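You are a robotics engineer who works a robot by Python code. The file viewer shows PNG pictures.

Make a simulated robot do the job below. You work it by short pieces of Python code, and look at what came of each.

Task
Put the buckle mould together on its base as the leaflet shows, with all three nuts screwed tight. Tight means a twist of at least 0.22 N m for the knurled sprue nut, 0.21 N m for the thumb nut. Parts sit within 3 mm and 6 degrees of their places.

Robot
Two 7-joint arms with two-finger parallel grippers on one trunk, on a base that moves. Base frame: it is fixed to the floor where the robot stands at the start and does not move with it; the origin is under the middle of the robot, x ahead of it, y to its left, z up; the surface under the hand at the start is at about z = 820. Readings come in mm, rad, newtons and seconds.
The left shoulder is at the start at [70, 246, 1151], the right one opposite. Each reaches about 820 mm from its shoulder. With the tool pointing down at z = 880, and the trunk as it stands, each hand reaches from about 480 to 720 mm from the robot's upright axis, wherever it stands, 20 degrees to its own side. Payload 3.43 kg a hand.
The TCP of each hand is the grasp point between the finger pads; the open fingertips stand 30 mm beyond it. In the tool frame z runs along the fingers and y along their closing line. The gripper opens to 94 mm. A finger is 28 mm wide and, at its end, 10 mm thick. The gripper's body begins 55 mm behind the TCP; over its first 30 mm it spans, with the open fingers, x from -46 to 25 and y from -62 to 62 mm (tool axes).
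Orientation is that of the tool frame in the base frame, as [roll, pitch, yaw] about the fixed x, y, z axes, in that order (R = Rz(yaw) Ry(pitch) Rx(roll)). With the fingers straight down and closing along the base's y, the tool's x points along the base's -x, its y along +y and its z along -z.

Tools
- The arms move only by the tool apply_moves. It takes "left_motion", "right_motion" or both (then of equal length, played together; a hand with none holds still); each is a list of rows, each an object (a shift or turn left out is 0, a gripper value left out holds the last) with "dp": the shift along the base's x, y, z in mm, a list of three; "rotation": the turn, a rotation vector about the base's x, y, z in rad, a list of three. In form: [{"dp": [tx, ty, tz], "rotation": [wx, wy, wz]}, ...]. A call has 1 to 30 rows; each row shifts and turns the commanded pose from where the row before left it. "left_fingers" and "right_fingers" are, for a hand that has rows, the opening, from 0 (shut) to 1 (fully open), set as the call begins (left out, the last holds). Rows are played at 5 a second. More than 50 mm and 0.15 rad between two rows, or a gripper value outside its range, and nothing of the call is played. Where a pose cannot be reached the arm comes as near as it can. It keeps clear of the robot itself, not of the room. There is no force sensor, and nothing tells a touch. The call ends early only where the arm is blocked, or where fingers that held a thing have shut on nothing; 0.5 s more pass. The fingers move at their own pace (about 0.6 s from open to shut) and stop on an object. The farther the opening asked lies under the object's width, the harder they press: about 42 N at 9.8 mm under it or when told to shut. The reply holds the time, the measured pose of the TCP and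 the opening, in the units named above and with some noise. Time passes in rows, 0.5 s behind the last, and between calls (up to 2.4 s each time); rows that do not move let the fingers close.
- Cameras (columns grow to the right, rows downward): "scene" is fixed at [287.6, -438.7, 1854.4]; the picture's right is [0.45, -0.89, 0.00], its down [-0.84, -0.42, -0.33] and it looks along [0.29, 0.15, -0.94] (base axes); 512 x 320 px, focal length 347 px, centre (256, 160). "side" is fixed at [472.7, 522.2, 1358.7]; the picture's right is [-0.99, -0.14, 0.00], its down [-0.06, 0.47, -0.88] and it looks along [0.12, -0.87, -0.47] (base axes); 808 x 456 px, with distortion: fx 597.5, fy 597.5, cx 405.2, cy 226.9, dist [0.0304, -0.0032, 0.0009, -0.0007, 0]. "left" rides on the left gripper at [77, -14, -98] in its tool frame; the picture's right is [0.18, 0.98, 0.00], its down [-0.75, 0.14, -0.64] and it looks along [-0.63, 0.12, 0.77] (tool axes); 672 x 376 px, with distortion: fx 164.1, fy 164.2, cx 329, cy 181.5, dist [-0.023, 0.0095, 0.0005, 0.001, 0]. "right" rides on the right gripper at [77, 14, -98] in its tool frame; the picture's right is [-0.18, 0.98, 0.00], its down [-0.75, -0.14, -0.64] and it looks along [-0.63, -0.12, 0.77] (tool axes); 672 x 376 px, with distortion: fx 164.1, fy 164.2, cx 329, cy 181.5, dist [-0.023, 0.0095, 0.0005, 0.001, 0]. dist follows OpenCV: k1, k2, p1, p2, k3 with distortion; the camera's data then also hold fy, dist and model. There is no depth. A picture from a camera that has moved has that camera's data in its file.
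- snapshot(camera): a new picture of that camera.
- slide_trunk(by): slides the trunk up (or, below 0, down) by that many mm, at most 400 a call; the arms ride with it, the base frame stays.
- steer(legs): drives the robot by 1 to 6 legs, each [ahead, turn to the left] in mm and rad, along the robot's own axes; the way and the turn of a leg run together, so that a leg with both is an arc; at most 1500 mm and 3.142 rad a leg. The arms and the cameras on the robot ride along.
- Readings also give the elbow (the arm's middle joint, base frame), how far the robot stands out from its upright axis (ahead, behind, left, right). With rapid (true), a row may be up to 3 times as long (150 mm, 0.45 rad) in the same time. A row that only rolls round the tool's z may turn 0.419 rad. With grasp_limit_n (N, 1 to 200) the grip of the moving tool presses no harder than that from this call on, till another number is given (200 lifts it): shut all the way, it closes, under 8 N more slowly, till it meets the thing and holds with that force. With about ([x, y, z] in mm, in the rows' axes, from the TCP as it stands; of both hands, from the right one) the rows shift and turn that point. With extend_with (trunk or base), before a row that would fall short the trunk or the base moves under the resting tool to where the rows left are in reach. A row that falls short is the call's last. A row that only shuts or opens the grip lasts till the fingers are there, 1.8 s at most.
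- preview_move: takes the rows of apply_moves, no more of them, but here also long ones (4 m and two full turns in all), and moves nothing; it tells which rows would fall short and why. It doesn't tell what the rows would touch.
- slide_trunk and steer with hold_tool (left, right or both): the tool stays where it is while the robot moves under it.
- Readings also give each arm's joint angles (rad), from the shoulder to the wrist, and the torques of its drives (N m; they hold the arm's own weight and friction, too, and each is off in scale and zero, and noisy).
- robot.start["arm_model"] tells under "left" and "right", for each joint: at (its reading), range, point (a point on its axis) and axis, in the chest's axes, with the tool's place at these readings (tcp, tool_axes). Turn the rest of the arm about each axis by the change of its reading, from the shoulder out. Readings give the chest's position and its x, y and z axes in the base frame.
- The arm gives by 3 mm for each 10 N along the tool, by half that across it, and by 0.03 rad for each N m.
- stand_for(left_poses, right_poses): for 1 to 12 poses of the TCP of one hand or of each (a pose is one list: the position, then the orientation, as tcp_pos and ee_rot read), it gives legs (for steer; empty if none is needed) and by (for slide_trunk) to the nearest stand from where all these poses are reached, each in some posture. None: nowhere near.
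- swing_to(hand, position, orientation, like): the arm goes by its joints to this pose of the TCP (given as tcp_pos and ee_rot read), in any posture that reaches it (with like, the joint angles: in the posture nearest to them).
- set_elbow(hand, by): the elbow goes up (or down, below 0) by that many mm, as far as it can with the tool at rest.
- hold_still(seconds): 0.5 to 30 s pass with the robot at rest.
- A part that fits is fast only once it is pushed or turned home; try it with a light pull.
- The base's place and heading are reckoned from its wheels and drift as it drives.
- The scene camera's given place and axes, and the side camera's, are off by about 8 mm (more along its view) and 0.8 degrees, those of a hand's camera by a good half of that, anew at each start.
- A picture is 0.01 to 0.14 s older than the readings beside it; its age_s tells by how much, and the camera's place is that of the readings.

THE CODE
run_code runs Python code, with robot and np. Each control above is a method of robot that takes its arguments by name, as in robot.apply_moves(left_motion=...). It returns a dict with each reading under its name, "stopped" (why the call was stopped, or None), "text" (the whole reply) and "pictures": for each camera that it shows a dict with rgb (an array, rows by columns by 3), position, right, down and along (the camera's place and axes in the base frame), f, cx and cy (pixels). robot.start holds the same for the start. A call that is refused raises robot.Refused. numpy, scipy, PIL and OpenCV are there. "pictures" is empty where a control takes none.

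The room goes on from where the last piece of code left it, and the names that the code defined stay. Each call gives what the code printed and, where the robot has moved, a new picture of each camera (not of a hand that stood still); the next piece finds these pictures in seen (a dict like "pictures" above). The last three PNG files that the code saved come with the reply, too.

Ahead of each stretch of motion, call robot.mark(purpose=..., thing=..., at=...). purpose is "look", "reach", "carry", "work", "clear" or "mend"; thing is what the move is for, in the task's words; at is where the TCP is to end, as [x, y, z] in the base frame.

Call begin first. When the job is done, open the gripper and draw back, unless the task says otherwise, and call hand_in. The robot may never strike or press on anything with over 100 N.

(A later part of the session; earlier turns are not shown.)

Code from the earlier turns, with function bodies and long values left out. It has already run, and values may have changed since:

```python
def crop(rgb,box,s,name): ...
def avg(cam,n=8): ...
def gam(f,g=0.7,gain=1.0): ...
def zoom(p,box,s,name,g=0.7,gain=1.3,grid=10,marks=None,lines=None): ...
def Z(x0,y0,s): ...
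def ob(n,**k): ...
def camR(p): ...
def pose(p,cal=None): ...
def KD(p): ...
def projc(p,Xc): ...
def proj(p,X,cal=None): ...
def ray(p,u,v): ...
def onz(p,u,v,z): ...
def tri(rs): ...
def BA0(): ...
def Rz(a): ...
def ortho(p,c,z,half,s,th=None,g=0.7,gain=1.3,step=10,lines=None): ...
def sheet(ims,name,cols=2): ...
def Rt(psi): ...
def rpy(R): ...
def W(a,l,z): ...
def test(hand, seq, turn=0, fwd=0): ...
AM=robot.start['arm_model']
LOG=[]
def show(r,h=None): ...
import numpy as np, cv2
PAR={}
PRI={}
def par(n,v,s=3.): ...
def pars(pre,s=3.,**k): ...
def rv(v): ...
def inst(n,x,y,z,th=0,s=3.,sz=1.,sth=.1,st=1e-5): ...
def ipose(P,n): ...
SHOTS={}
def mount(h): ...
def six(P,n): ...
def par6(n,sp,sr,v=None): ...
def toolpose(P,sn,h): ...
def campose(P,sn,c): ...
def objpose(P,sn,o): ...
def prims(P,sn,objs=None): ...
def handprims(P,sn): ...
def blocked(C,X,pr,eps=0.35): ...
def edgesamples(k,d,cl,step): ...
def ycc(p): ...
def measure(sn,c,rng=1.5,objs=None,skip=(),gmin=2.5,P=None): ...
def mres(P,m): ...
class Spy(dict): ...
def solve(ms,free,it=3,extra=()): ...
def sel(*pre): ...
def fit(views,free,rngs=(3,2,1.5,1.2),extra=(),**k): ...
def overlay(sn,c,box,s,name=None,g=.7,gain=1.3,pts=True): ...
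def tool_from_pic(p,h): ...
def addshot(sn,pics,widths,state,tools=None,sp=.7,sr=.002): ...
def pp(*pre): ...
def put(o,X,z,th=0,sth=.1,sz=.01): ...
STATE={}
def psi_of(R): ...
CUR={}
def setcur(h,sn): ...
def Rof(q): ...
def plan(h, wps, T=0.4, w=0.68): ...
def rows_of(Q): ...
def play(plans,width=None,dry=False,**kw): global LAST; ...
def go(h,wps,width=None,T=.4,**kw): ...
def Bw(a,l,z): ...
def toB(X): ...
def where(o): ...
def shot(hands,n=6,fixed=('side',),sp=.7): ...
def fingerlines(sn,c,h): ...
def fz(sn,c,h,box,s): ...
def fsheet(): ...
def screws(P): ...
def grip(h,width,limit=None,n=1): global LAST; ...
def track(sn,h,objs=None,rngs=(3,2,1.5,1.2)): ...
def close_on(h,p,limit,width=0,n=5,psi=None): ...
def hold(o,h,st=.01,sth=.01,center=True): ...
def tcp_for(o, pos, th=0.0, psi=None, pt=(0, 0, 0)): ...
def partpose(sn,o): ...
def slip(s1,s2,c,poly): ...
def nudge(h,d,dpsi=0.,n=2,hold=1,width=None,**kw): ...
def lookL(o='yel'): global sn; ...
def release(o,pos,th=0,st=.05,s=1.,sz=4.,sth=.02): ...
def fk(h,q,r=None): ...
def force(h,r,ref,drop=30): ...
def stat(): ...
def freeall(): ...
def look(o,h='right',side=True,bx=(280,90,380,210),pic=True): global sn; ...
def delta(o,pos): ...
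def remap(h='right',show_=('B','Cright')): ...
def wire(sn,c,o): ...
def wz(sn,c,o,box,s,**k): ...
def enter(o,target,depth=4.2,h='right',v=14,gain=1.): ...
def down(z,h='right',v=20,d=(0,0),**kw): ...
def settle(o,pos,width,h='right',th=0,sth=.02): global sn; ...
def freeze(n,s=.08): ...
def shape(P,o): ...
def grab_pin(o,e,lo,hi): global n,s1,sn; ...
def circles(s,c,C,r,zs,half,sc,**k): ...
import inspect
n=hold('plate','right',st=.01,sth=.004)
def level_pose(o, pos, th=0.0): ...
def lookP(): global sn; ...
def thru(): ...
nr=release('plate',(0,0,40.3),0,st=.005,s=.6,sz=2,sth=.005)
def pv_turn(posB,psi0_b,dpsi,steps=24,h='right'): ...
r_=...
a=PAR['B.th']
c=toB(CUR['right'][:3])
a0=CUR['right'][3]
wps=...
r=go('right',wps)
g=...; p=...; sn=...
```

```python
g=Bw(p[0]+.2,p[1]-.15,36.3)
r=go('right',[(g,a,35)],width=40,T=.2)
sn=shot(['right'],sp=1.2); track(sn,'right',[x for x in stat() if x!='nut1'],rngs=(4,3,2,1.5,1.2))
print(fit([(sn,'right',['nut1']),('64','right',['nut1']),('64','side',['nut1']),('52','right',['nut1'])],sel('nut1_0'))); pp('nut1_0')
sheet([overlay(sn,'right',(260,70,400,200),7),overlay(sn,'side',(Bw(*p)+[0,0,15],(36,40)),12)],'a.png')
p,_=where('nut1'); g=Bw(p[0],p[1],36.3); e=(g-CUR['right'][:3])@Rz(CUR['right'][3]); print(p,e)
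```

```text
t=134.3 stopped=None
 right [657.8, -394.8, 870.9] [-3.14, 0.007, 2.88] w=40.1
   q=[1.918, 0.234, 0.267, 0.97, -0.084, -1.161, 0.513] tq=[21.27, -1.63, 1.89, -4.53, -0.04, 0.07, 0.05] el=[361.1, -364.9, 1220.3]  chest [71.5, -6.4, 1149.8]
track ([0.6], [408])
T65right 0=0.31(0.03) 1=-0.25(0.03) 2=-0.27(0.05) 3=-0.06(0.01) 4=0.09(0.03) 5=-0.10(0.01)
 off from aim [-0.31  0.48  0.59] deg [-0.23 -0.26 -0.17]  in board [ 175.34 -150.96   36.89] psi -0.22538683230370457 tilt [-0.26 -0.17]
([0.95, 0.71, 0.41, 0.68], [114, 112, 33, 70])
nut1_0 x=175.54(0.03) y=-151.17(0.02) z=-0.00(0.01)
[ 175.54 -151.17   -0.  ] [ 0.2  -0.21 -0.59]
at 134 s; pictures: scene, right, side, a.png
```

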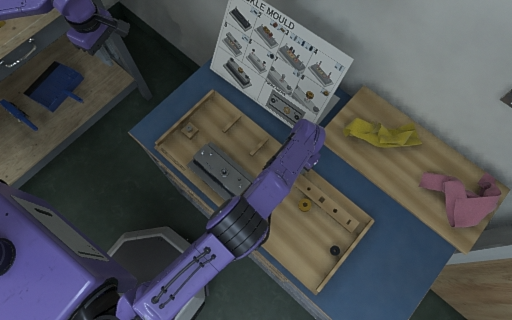

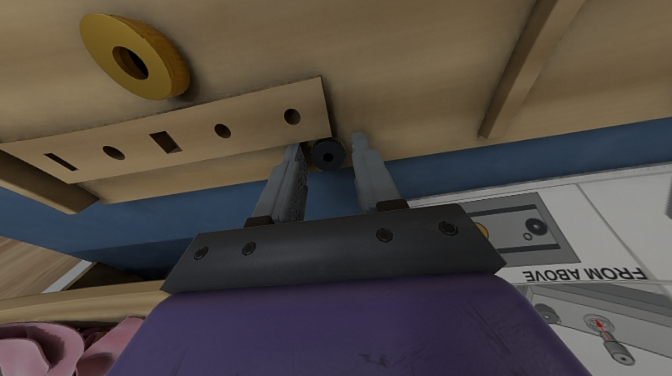

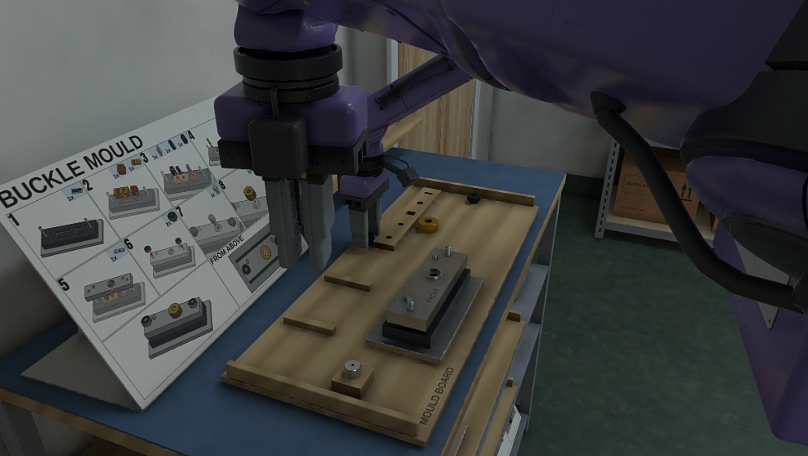

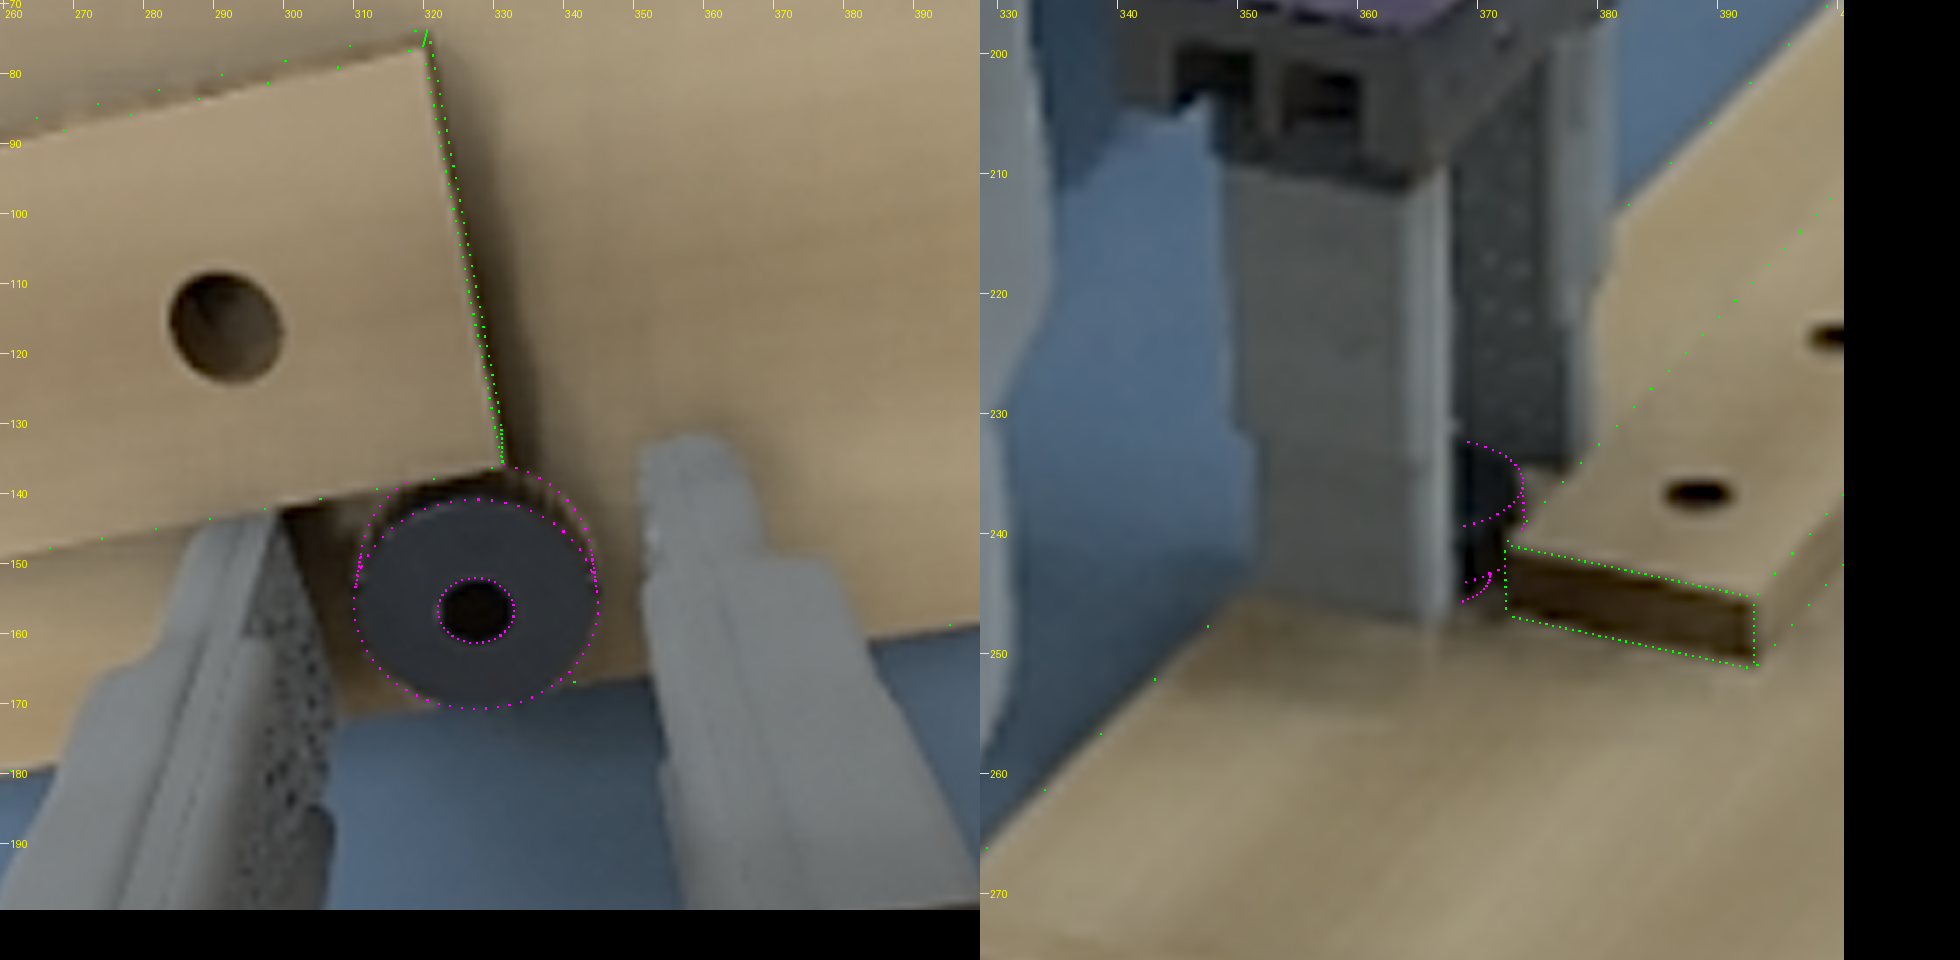

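```python
def grab_round(o,e,lo,hi,h='right'):
    global sn,n
    d=(Rz(CUR[h][3])@e)@Rz(PAR['B.th'])
    nudge(h,d*.7,n=1,hold=2,width=0,grasp_limit_n=200)
    sn=shot([h],sp=1.2); track(sn,h,[x for x in stat() if x!=o],rngs=(4,3,2,1.5,1.2))
    assert lo<LAST[h+'_width']<hi
    n=hold(o,h,st=.012,sth=1e-5); PRI[n+'.y']=(0,.3); PRI[n+'.x']=(PAR[n+'.x'],.5); par(n+'.th',0,1e-5); PRI[n+'.z']=(PAR[n+'.z'],.2); PRI[n+'.rx']=(0,.005)
    print(fit([(sn,h,[o])],sel(n),rngs=(2,1.5,1.2))); pp(n); partpose(sn,o)
grab_round('nut1',e,25,30)
sheet([overlay(sn,'right',(290,120,365,190),13),overlay(sn,'side',(Bw(*p)+[0,0,15],(36,40)),12)],'a.png')
```

```text
t=135.2 stopped=None
 right [658.0, -394.7, 870.6] [-3.14, 0.007, 2.88] w=26.6
   q=[1.916, 0.232, 0.267, 0.969, -0.084, -1.161, 0.513] tq=[21.81, -0.11, 1.94, -4.51, 0.01, 0.01, 0.1] el=[361.1, -364.9, 1220.3]  chest [71.4, -6.4, 1149.8]
track ([0.59], [405])
T66right 0=0.33(0.03) 1=-0.26(0.03) 2=-0.61(0.05) 3=-0.07(0.01) 4=0.05(0.03) 5=-0.10(0.01)
 off from aim [ 0.11  0.28 -0.15] deg [ 0.01 -0.   -0.03]  in board [ 175.51 -150.81   36.33] psi -0.21680355033824733 tilt [-0.26 -0.2 ]
held [ -0.14  -0.23 -36.33] 0.21725397494279705
([0.68], [71])
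nut1_h66 x=-0.14(0.50) y=0.00(0.30) z=-36.33(0.20) rx=0.00(0.29) ry=0.00(0.69)
  nut1 in board [ 175.54 -151.17   -0.  ] yaw -0.00 axis leans (deg, a l) [ 0. -0.]
at 135 s; pictures: scene, right, side, a.png
```

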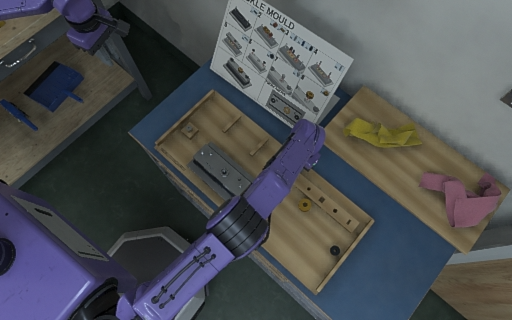

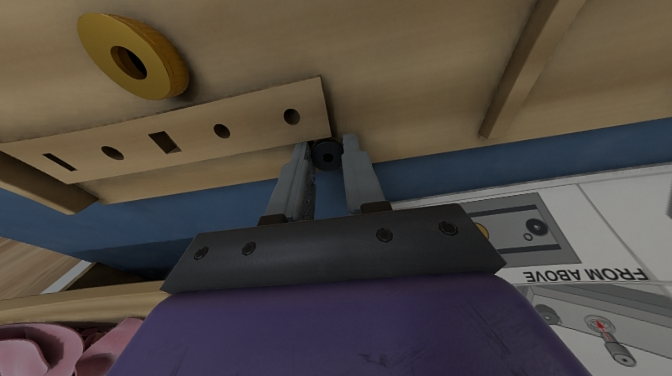

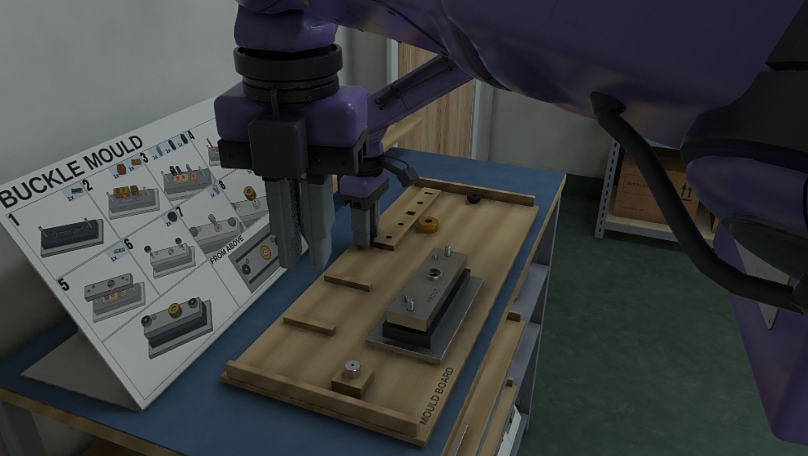

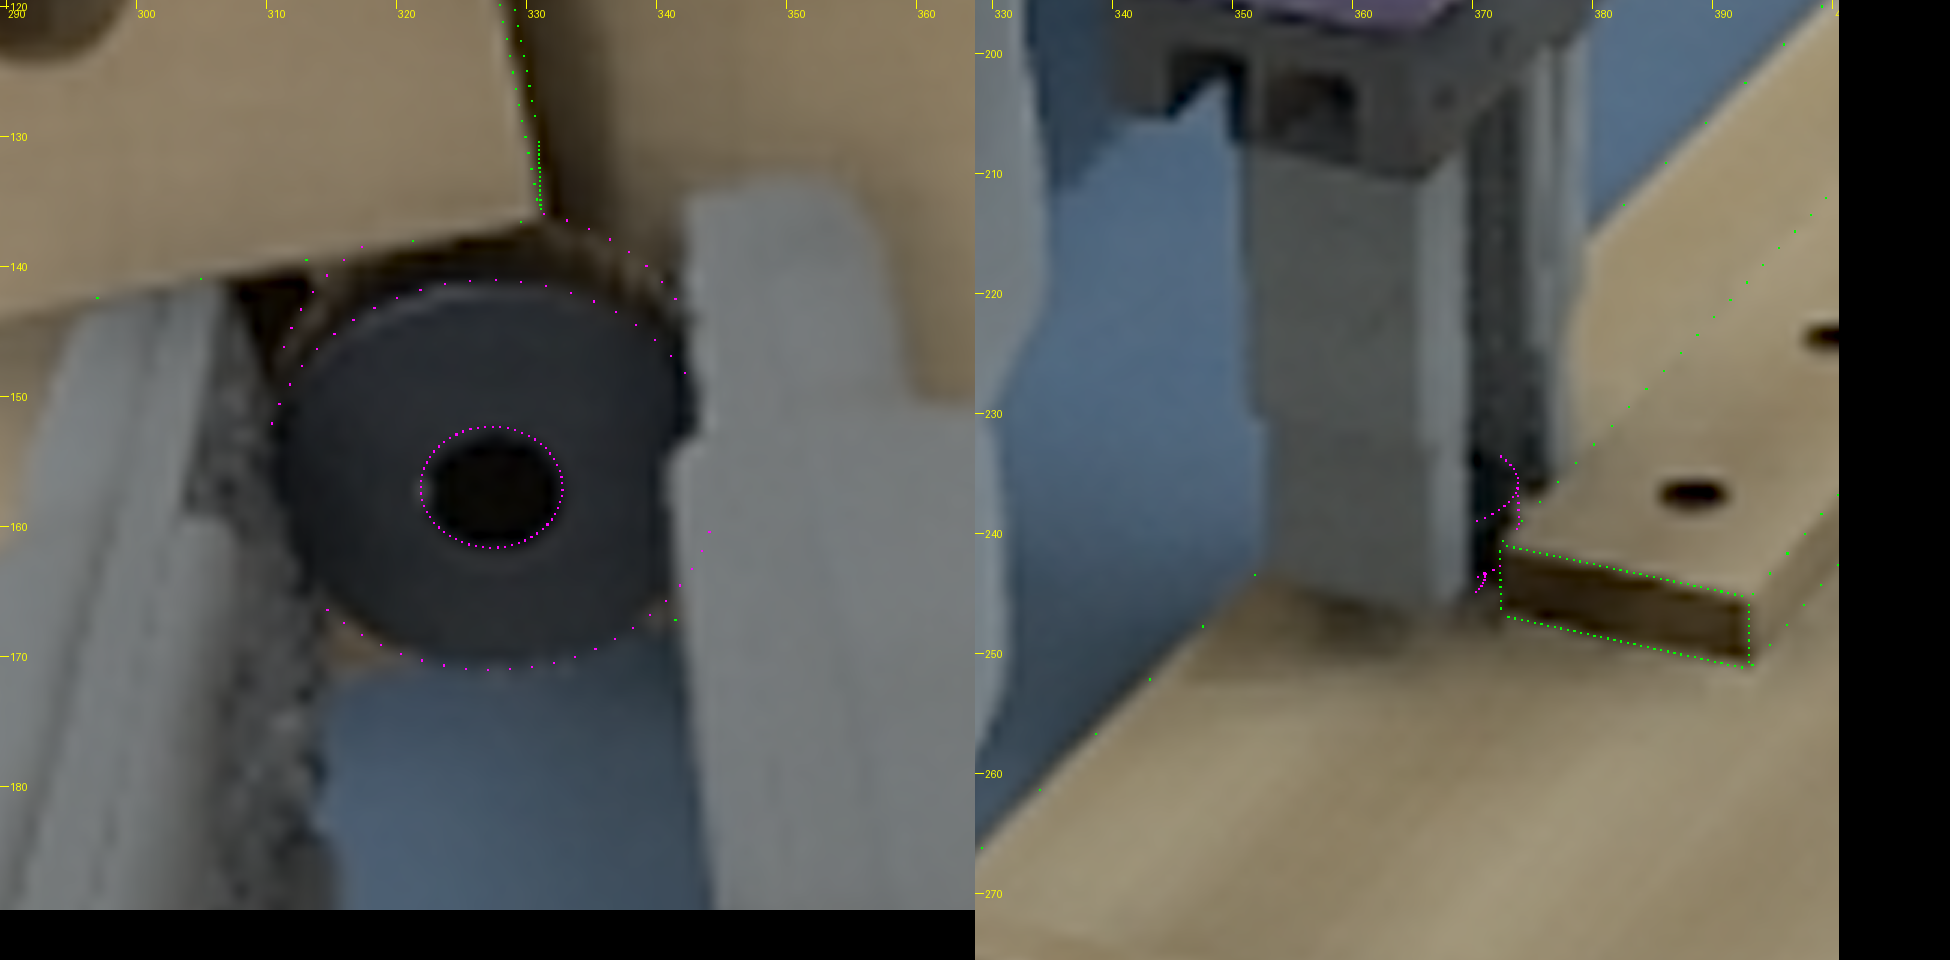

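```python
SL=np.array([0,77.,74.3]); SR=np.array([0,-77.,74.3])
a1=PAR['B.th']+np.radians(195); a0=CUR['right'][3]
t,_=tcp_for('nut1',SL+[0,0,4],psi=a1)
robot.mark(purpose='carry',thing='first thumb nut',at=[float(x) for x in t-[0,0,8]])
c=CUR['right'][:3].copy()
wps=[(c+[0,0,12],a0,45),(c+[0,0,40],a0+.25,110),(Bw(125,-90,118),a0+1.15,200),(Bw(15,60,130),a1-.42,200),(t+[0,0,9],a1-.14,100),(t,a1,30)]
Q=plan('right',wps,T=.4,w=.72); print(len(Q)-1, np.abs(np.diff(Q[:,3])).max())
r=play({'right':Q})
def lookN(o,h='right',pic=True,side=True):
    global sn
    nn=STATE[o][1]; sn=shot([h],sp=1.2); c=CUR[h].copy()
    fit([(sn,h,[x for x in stat() if x!=o])],sel('T'+sn+h),rngs=(5,4,3,2))
    print(fit([(sn,h)]+([(sn,'side',[o])] if side else []),sel(nn,'T'+sn+h),rngs=(2,1.5,1.2,1.2))); pp(nn); pp('T'+sn+h); b=partpose(sn,o); setcur(h,sn)
    print(' tcp',toB(CUR[h][:3]),'psi_b %.1f'%np.degrees(CUR[h][3]-PAR['B.th']),'tilt',np.degrees(CUR[h][4:]),'off aim',(CUR[h]-c)[:3]@Rz(PAR['B.th']),np.degrees((CUR[h]-c)[3:]))
    if pic: sheet([overlay(sn,h,(265,85,395,205),8),overlay(sn,'side',(Bw(*b)+[0,0,5],(36,40)),12)],'a.png')
    return b
if r:
    ref=LOG[-1]; b=lookN('nut1'); print(b-SL); print([l for l in r['text'].split('\n') if 'allow' in l])
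```

```text
28 0.14135292219893758
t=141.4 stopped=None
 right [548.3, -130.1, 947.4] [3.135, 0.002, 0.007] w=26.6
   q=[2.014, 0.325, 1.018, 1.656, -0.759, -1.389, -1.791] tq=[17.25, 2.43, 5.83, -2.36, -0.09, 0.07, 0.07] el=[348.5, -368.6, 1255.4]  chest [71.6, -6.2, 1149.9]
([0.68, 1.18], [1002, 13])
nut1_h66 x=0.27(0.12) y=-0.10(0.08) z=-36.78(0.13) rx=0.10(0.26) ry=1.39(0.35)
T67right 0=0.71(0.04) 1=0.97(0.03) 2=0.84(0.03) 3=0.06(0.01) 4=0.20(0.02) 5=-0.06(0.01)
  nut1 in board [ 0.85 77.56 77.55] yaw -164.79 axis leans (deg, a l) [-1.2   0.06]
 tcp [  1.24  77.75 114.33] psi_b 195.2 tilt [-0.28  0.24] off aim [ 1.37  0.78 -0.3 ] [ 0.2  -0.28  0.24]
[0.85 0.56 3.25]
["right joints allow a turn about the tool's z of: [3.665, -1.92]"]
at 141 s; pictures: scene, right, side
```

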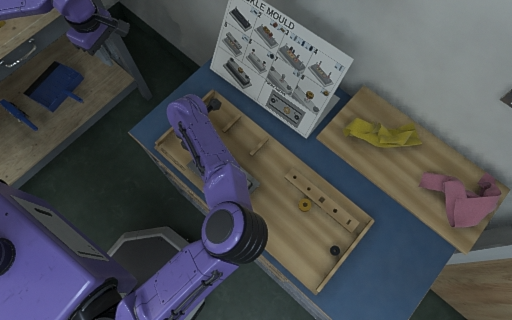

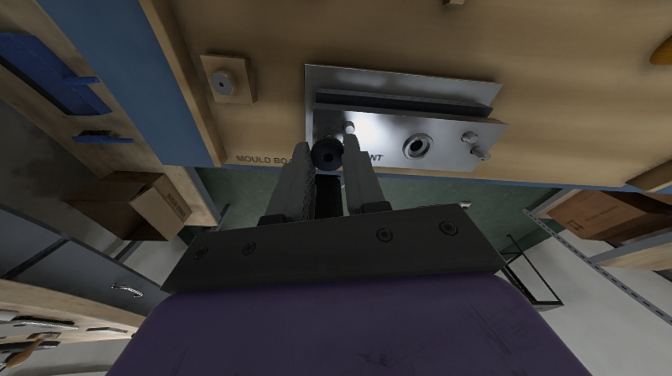

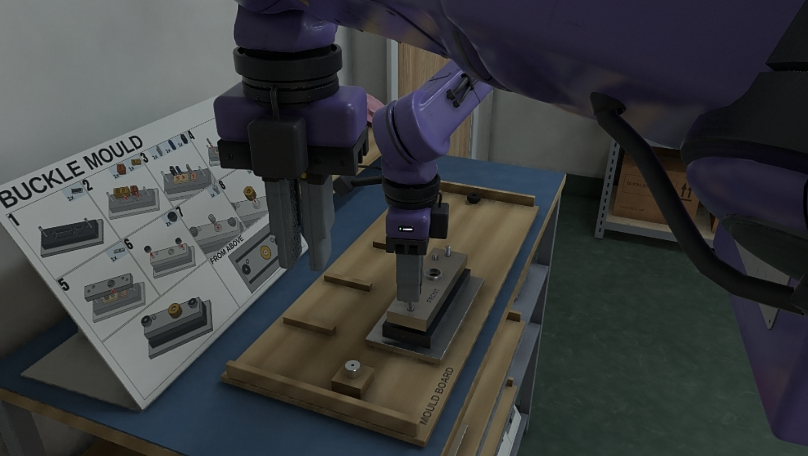

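```python
sheet([overlay(sn,'right',(295,110,365,185),12),zoom(SHOTS['66']['pics']['right'],(295,110,365,185),12,None),overlay(sn,'side',(Bw(*b)+[0,0,5],(30,32)),14),overlay(sn,'right',(280,50,520,190),3.6)],'n1.png')
```

```text
at 141 s; pictures: n1.png
```

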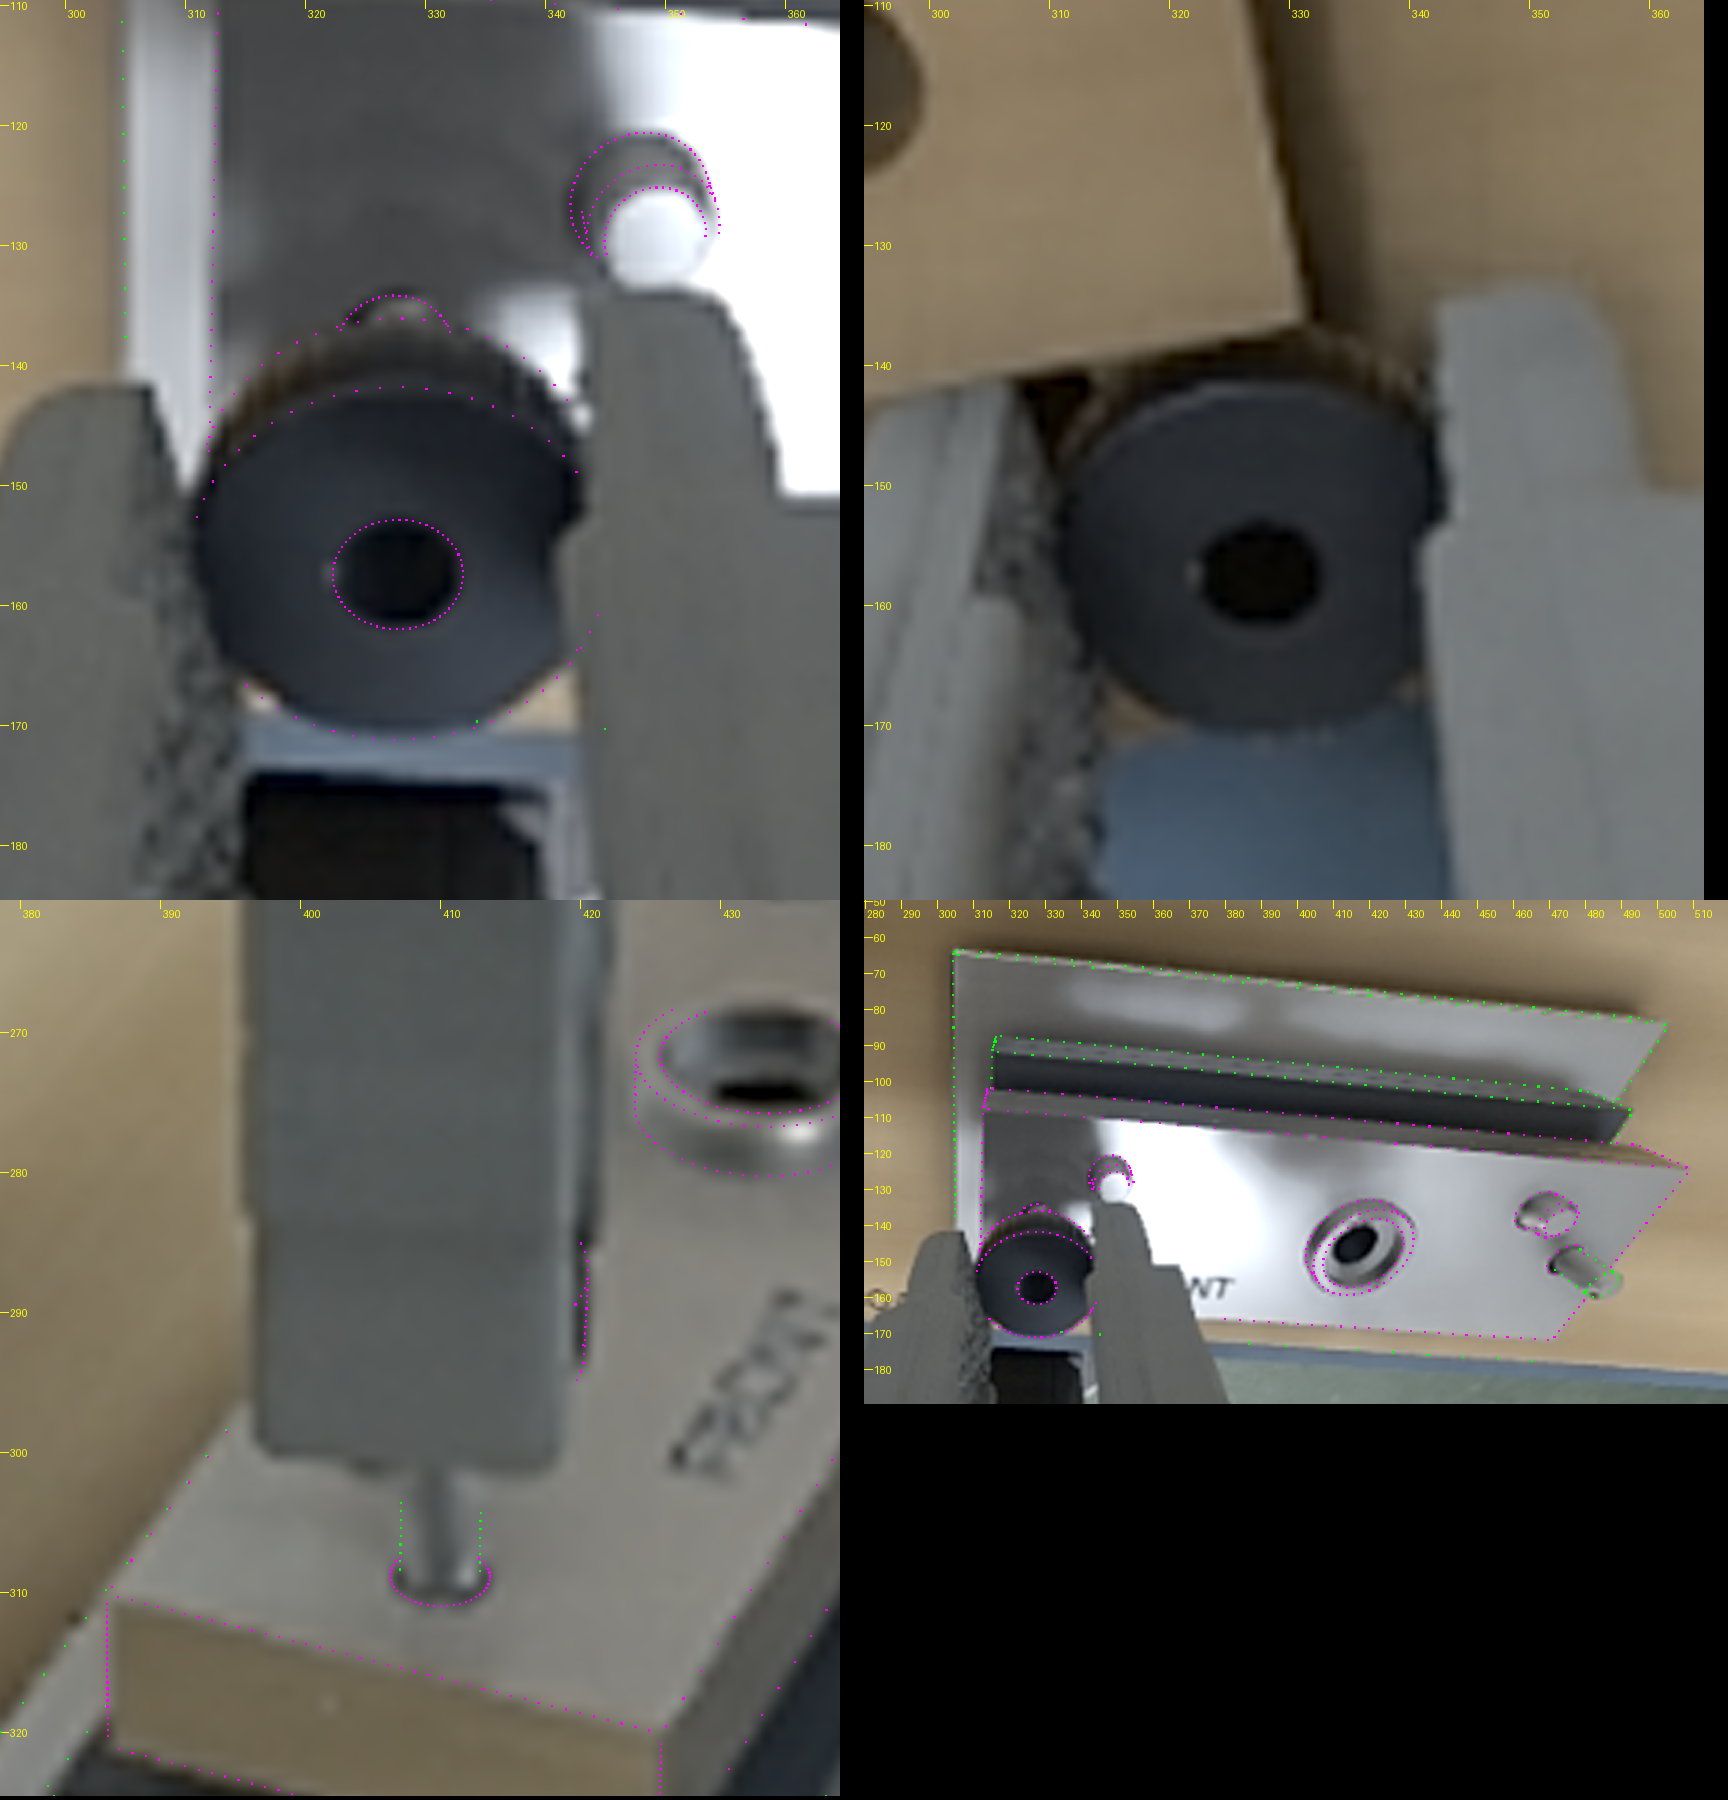

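```python
for k,v,s in (('x',-0.05,.1),('y',-.1,.1),('z',-36.33,.1),('rx',0,.002),('ry',0,.003)): PAR[n+'.'+k]=v; PRI[n+'.'+k]=(v,s)
print(PRI['nut.h0'],PRI['nut.r'])
PRI['nut.h0']=(7.,2.)
print(fit([(sn,'right',['nut1']),('65','right',['nut1']),('52','right',['nut1']),('53','right',['nut1']),('59','side',['nut1','nut2'])],sel(n)+['nut.h0','nut.r','nut.ri','nut.r0'],rngs=(2,1.5,1.2))); pp('nut',n); b=partpose(sn,'nut1')
d=delta('nut1',SL-[0,0,4.]); d[:2]*=.8; c=CUR['right'][:3].copy(); print(d)
go('right',[(c+d*[1,1,.2],None,10),(c+d,None,14)],T=.2)
print('force',force('right',LOG[-1],ref)); b=lookN('nut1'); print(b-SL)
```

```text
(6.0, 3.0) (14.5, 3.0)
([0.73, 0.94, 0.7, 0.82, 0.52], [83, 113, 71, 70, 73])
nut r=14.12(0.02) r0=9.08(0.17) h0=7.30(0.12) h=15.98(0.05) ri=4.38(0.03)
nut1_h66 x=-0.01(0.06) y=-0.05(0.05) z=-36.29(0.08) rx=-0.03(0.11) ry=0.00(0.15)
  nut1 in board [ 1.13 77.58 78.04] yaw -164.80 axis leans (deg, a l) [0.17 0.3 ]
[-1.   -0.22 -7.74]
t=142.7 stopped=None
 right [547.7, -130.0, 940.4] [3.135, 0.001, 0.006] w=26.6
   q=[2.004, 0.321, 1.011, 1.658, -0.775, -1.372, -1.791] tq=[17.29, 1.52, 5.86, -2.17, -0.11, 0.06, 0.09] el=[348.8, -369.1, 1255.9]  chest [71.5, -6.4, 1149.9]
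force [ 0.11 -0.14  0.3 ]
([0.7, 2.48], [996, 9])
nut1_h66 x=-0.01(0.06) y=-0.06(0.05) z=-36.38(0.08) rx=-0.01(0.11) ry=0.08(0.15)
T68right 0=0.14(0.03) 1=-0.20(0.03) 2=0.98(0.03) 3=0.13(0.01) 4=0.22(0.02) 5=0.04(0.01)
  nut1 in board [ 0.81 76.8  70.42] yaw -164.89 axis leans (deg, a l) [0.15 0.25]
 tcp [  0.97  76.92 106.8 ] psi_b 195.1 tilt [-0.22  0.29] off aim [ 0.63 -0.36  0.21] [-0.1   0.06  0.05]
[ 0.81 -0.2  -3.88]
at 143 s; pictures: scene, right, side
```

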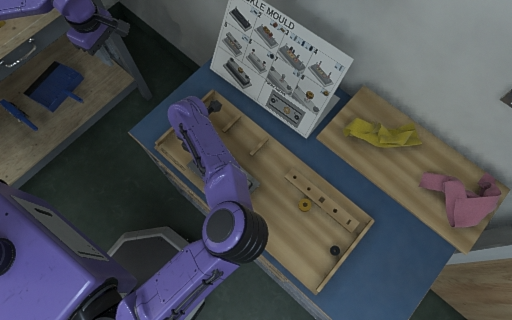

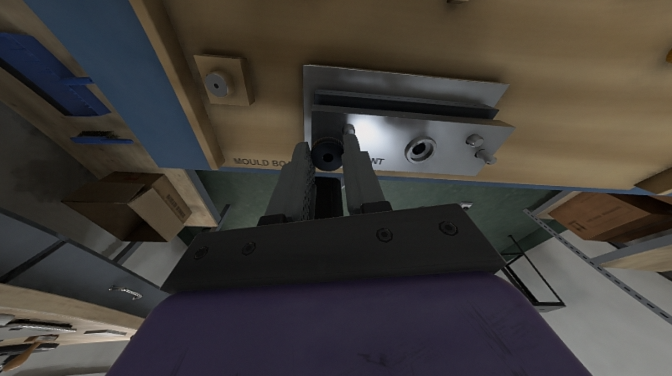

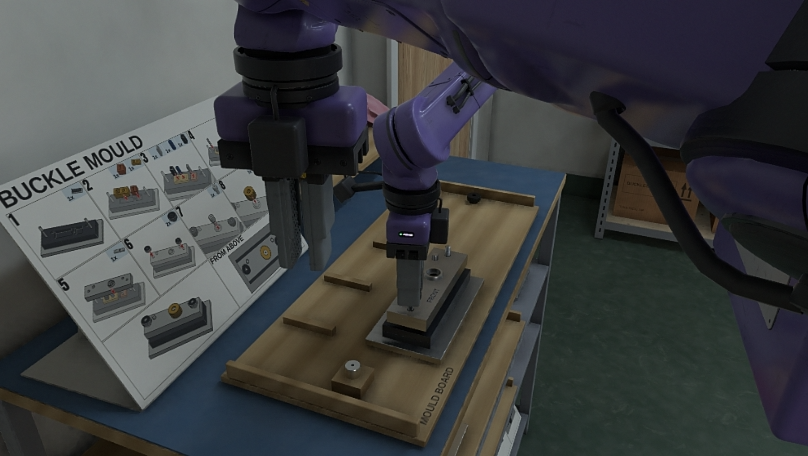

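```python
def lookN(o,h='right',pic=True,side=False):
    global sn
    nn=STATE[o][1]; sn=shot([h],sp=1.2); c=CUR[h].copy()
    fit([(sn,h,[x for x in stat() if x!=o])],sel('T'+sn+h),rngs=(5,4,3,2))
    print(fit([(sn,h)]+([(sn,'side',[o])] if side else []),sel(nn,'T'+sn+h),rngs=(2,1.5,1.2,1.2))); pp(nn); pp('T'+sn+h); b=partpose(sn,o); setcur(h,sn)
    print(' tcp',toB(CUR[h][:3]),'psi_b %.1f'%np.degrees(CUR[h][3]-PAR['B.th']),'tilt',np.degrees(CUR[h][4:]),'off aim',(CUR[h]-c)[:3]@Rz(PAR['B.th']),np.degrees((CUR[h]-c)[3:]))
    if pic: sheet([overlay(sn,h,(280,100,380,200),9),overlay(sn,'side',(Bw(*b)+[0,0,5],(32,32)),14)],'a.png')
    return b
f=down(102.3,v=12,d=(-.5,.1))
if f[2]<3: f=down(98.3,v=12)
b=lookN('nut1'); print(b-SL)
```

```text
t=143.6 stopped=None
 right [547.4, -131.0, 936.9] [3.134, 0.003, 0.006] w=26.6
   q=[1.998, 0.319, 1.005, 1.66, -0.784, -1.363, -1.791] tq=[17.33, 1.65, 5.9, -2.0, -0.08, 0.07, 0.11] el=[351.7, -370.9, 1251.9]  chest [71.5, -6.4, 1149.9]
force [ 0.35 -0.11  0.17]
t=144.5 stopped=None
 right [547.2, -130.0, 934.4] [3.136, -0.001, 0.004] w=26.6
   q=[1.995, 0.319, 1.002, 1.663, -0.794, -1.353, -1.789] tq=[15.13, 0.06, 5.36, -0.98, 0.93, -0.02, 0.11] el=[351.0, -366.3, 1254.3]  chest [71.7, -6.6, 1149.9]
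force [4.81 0.23 1.46]
([0.73], [973])
nut1_h66 x=-0.20(0.06) y=-0.15(0.05) z=-36.41(0.08) rx=0.03(0.11) ry=0.08(0.15)
T69right 0=0.34(0.04) 1=0.10(0.03) 2=0.81(0.03) 3=0.24(0.01) 4=0.25(0.03) 5=-0.02(0.01)
  nut1 in board [ 0.4  77.13 63.51] yaw -164.92 axis leans (deg, a l) [-0.05  0.2 ]
 tcp [ 0.28 77.06 99.92] psi_b 195.1 tilt [-0.18  0.09] off aim [-0.19  0.05  1.62] [-0.02  0.04 -0.2 ]
[  0.4    0.13 -10.79]
at 145 s; pictures: scene, right, side, a.png
```

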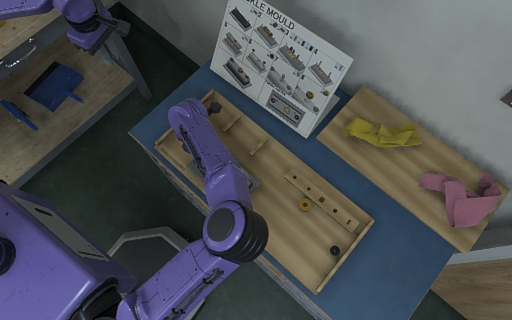

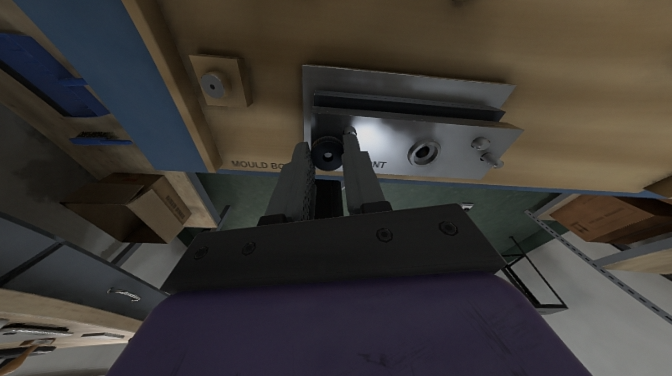

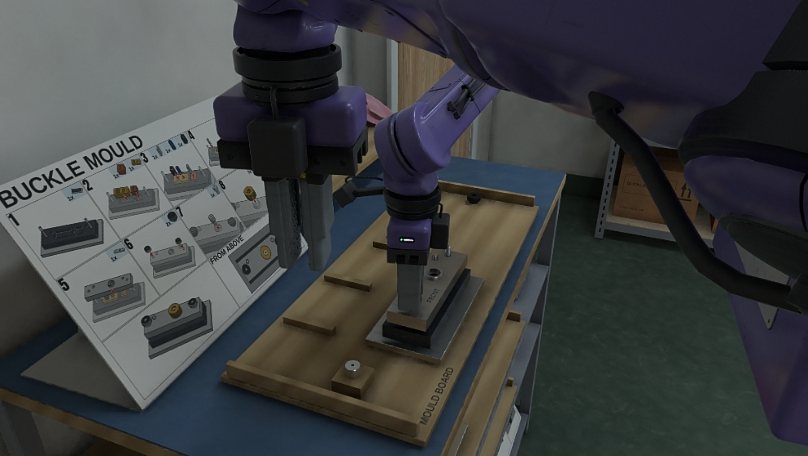

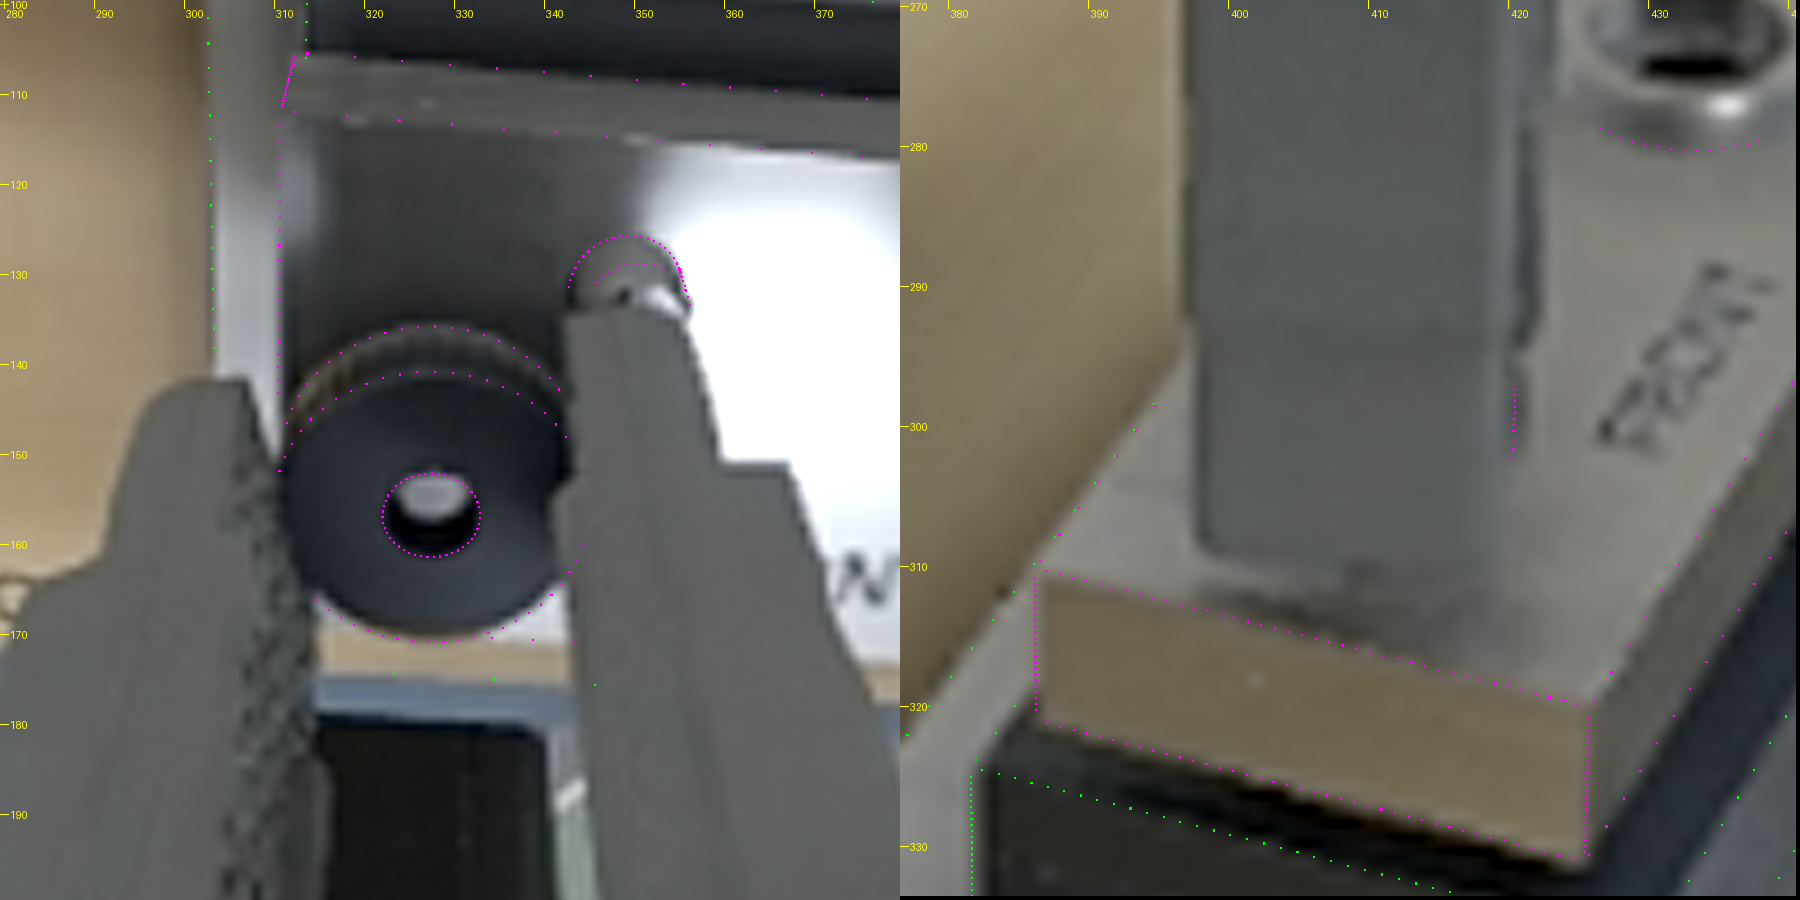

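```python
def wrench(h,r,ref,drop=30):
    p,R,ax,pt=fk(h,r[h+'_joint angles'],r); p=p+R[:,2]*drop
    J=np.c_[np.cross(ax,(p-pt)/1000),ax]; d=np.array(r[h+'_joint torques'])-np.array(ref[h+'_joint torques']); w=1/np.array([.6,.6,.5,.35,.12,.12,.1])
    x=-np.linalg.lstsq(J*w[:,None],d*w,rcond=None)[0]; return x[:3]@Rz(PAR['B.th']),x[3:]@Rz(PAR['B.th'])
print(wrench('right',LOG[-1],ref))
def turn(deg,d=(0,0,0),h='right',step=.3,pre=0,width=None,**kw):
    # turn about the vertical by deg (negative = clockwise from above), shifting by d (board frame) on the way
    A=np.radians(deg); m=max(1,int(np.ceil(abs(A)/step+.6))) if abs(A)>step else 1
    w=np.ones(m)
    if m>2: w[0]=w[-1]=.7
    s=np.r_[np.zeros(pre+1),np.cumsum(w)/w.sum()]
    dd=np.r_[Rz(PAR['B.th'])@np.array(d,float),A,0,0]; q=CUR[h].copy(); q0=q.copy(); q0[4:]=0
    Q=np.array([q0+dd*k for k in s])
    r=play({h:Q},None if width is None else {h:width},**kw)
    if r: print('  j7 %.3f torque %.2f'%(r[h+'_joint angles'][6],r[h+'_joint torques'][6]),[l for l in r['text'].split('\n') if 'allow' in l])
    return r
robot.mark(purpose='work',thing='first thumb nut',at=[float(x) for x in Bw(0,77,96.5)])
try: r=turn(-105,(0,0,-.5))
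except robot.Refused as ex: print('refused',ex); r=None
if r: b=lookN('nut1'); print(b-SL)
```

```text
(array([-0.07, -5.79,  2.7 ]), array([ 1.47, -1.24,  0.06]))
t=146.5 stopped=None
 right [547.4, -129.9, 934.0] [-3.141, 0.002, -1.824] w=26.5
   q=[2.265, 0.08, 0.661, 1.663, -0.447, -1.033, -0.283] tq=[15.0, 2.62, 3.55, -2.12, 0.83, -0.08, 0.13] el=[335.6, -304.8, 1319.0]  chest [71.6, -6.5, 1149.4]
  j7 -0.283 torque 0.13 ["right joints allow a turn about the tool's z of: [1.92, -3.316]"]
([0.69], [373])
nut1_h66 x=-0.18(0.06) y=-0.11(0.06) z=-36.46(0.08) rx=0.02(0.11) ry=0.21(0.15)
T70right 0=-0.02(0.04) 1=1.08(0.04) 2=0.54(0.06) 3=0.02(0.04) 4=0.19(0.02) 5=0.35(0.02)
  nut1 in board [ 0.23 77.06 63.1 ] yaw 90.52 axis leans (deg, a l) [0.09 0.26]
 tcp [ 0.16 77.28 99.56] psi_b 90.5 tilt [-0.03  0.08] off aim [-0.12  0.21  0.14] [ 0.44 -0.03  0.08]
[  0.23   0.06 -11.2 ]
at 146 s; pictures: scene, right, side, a.png
```

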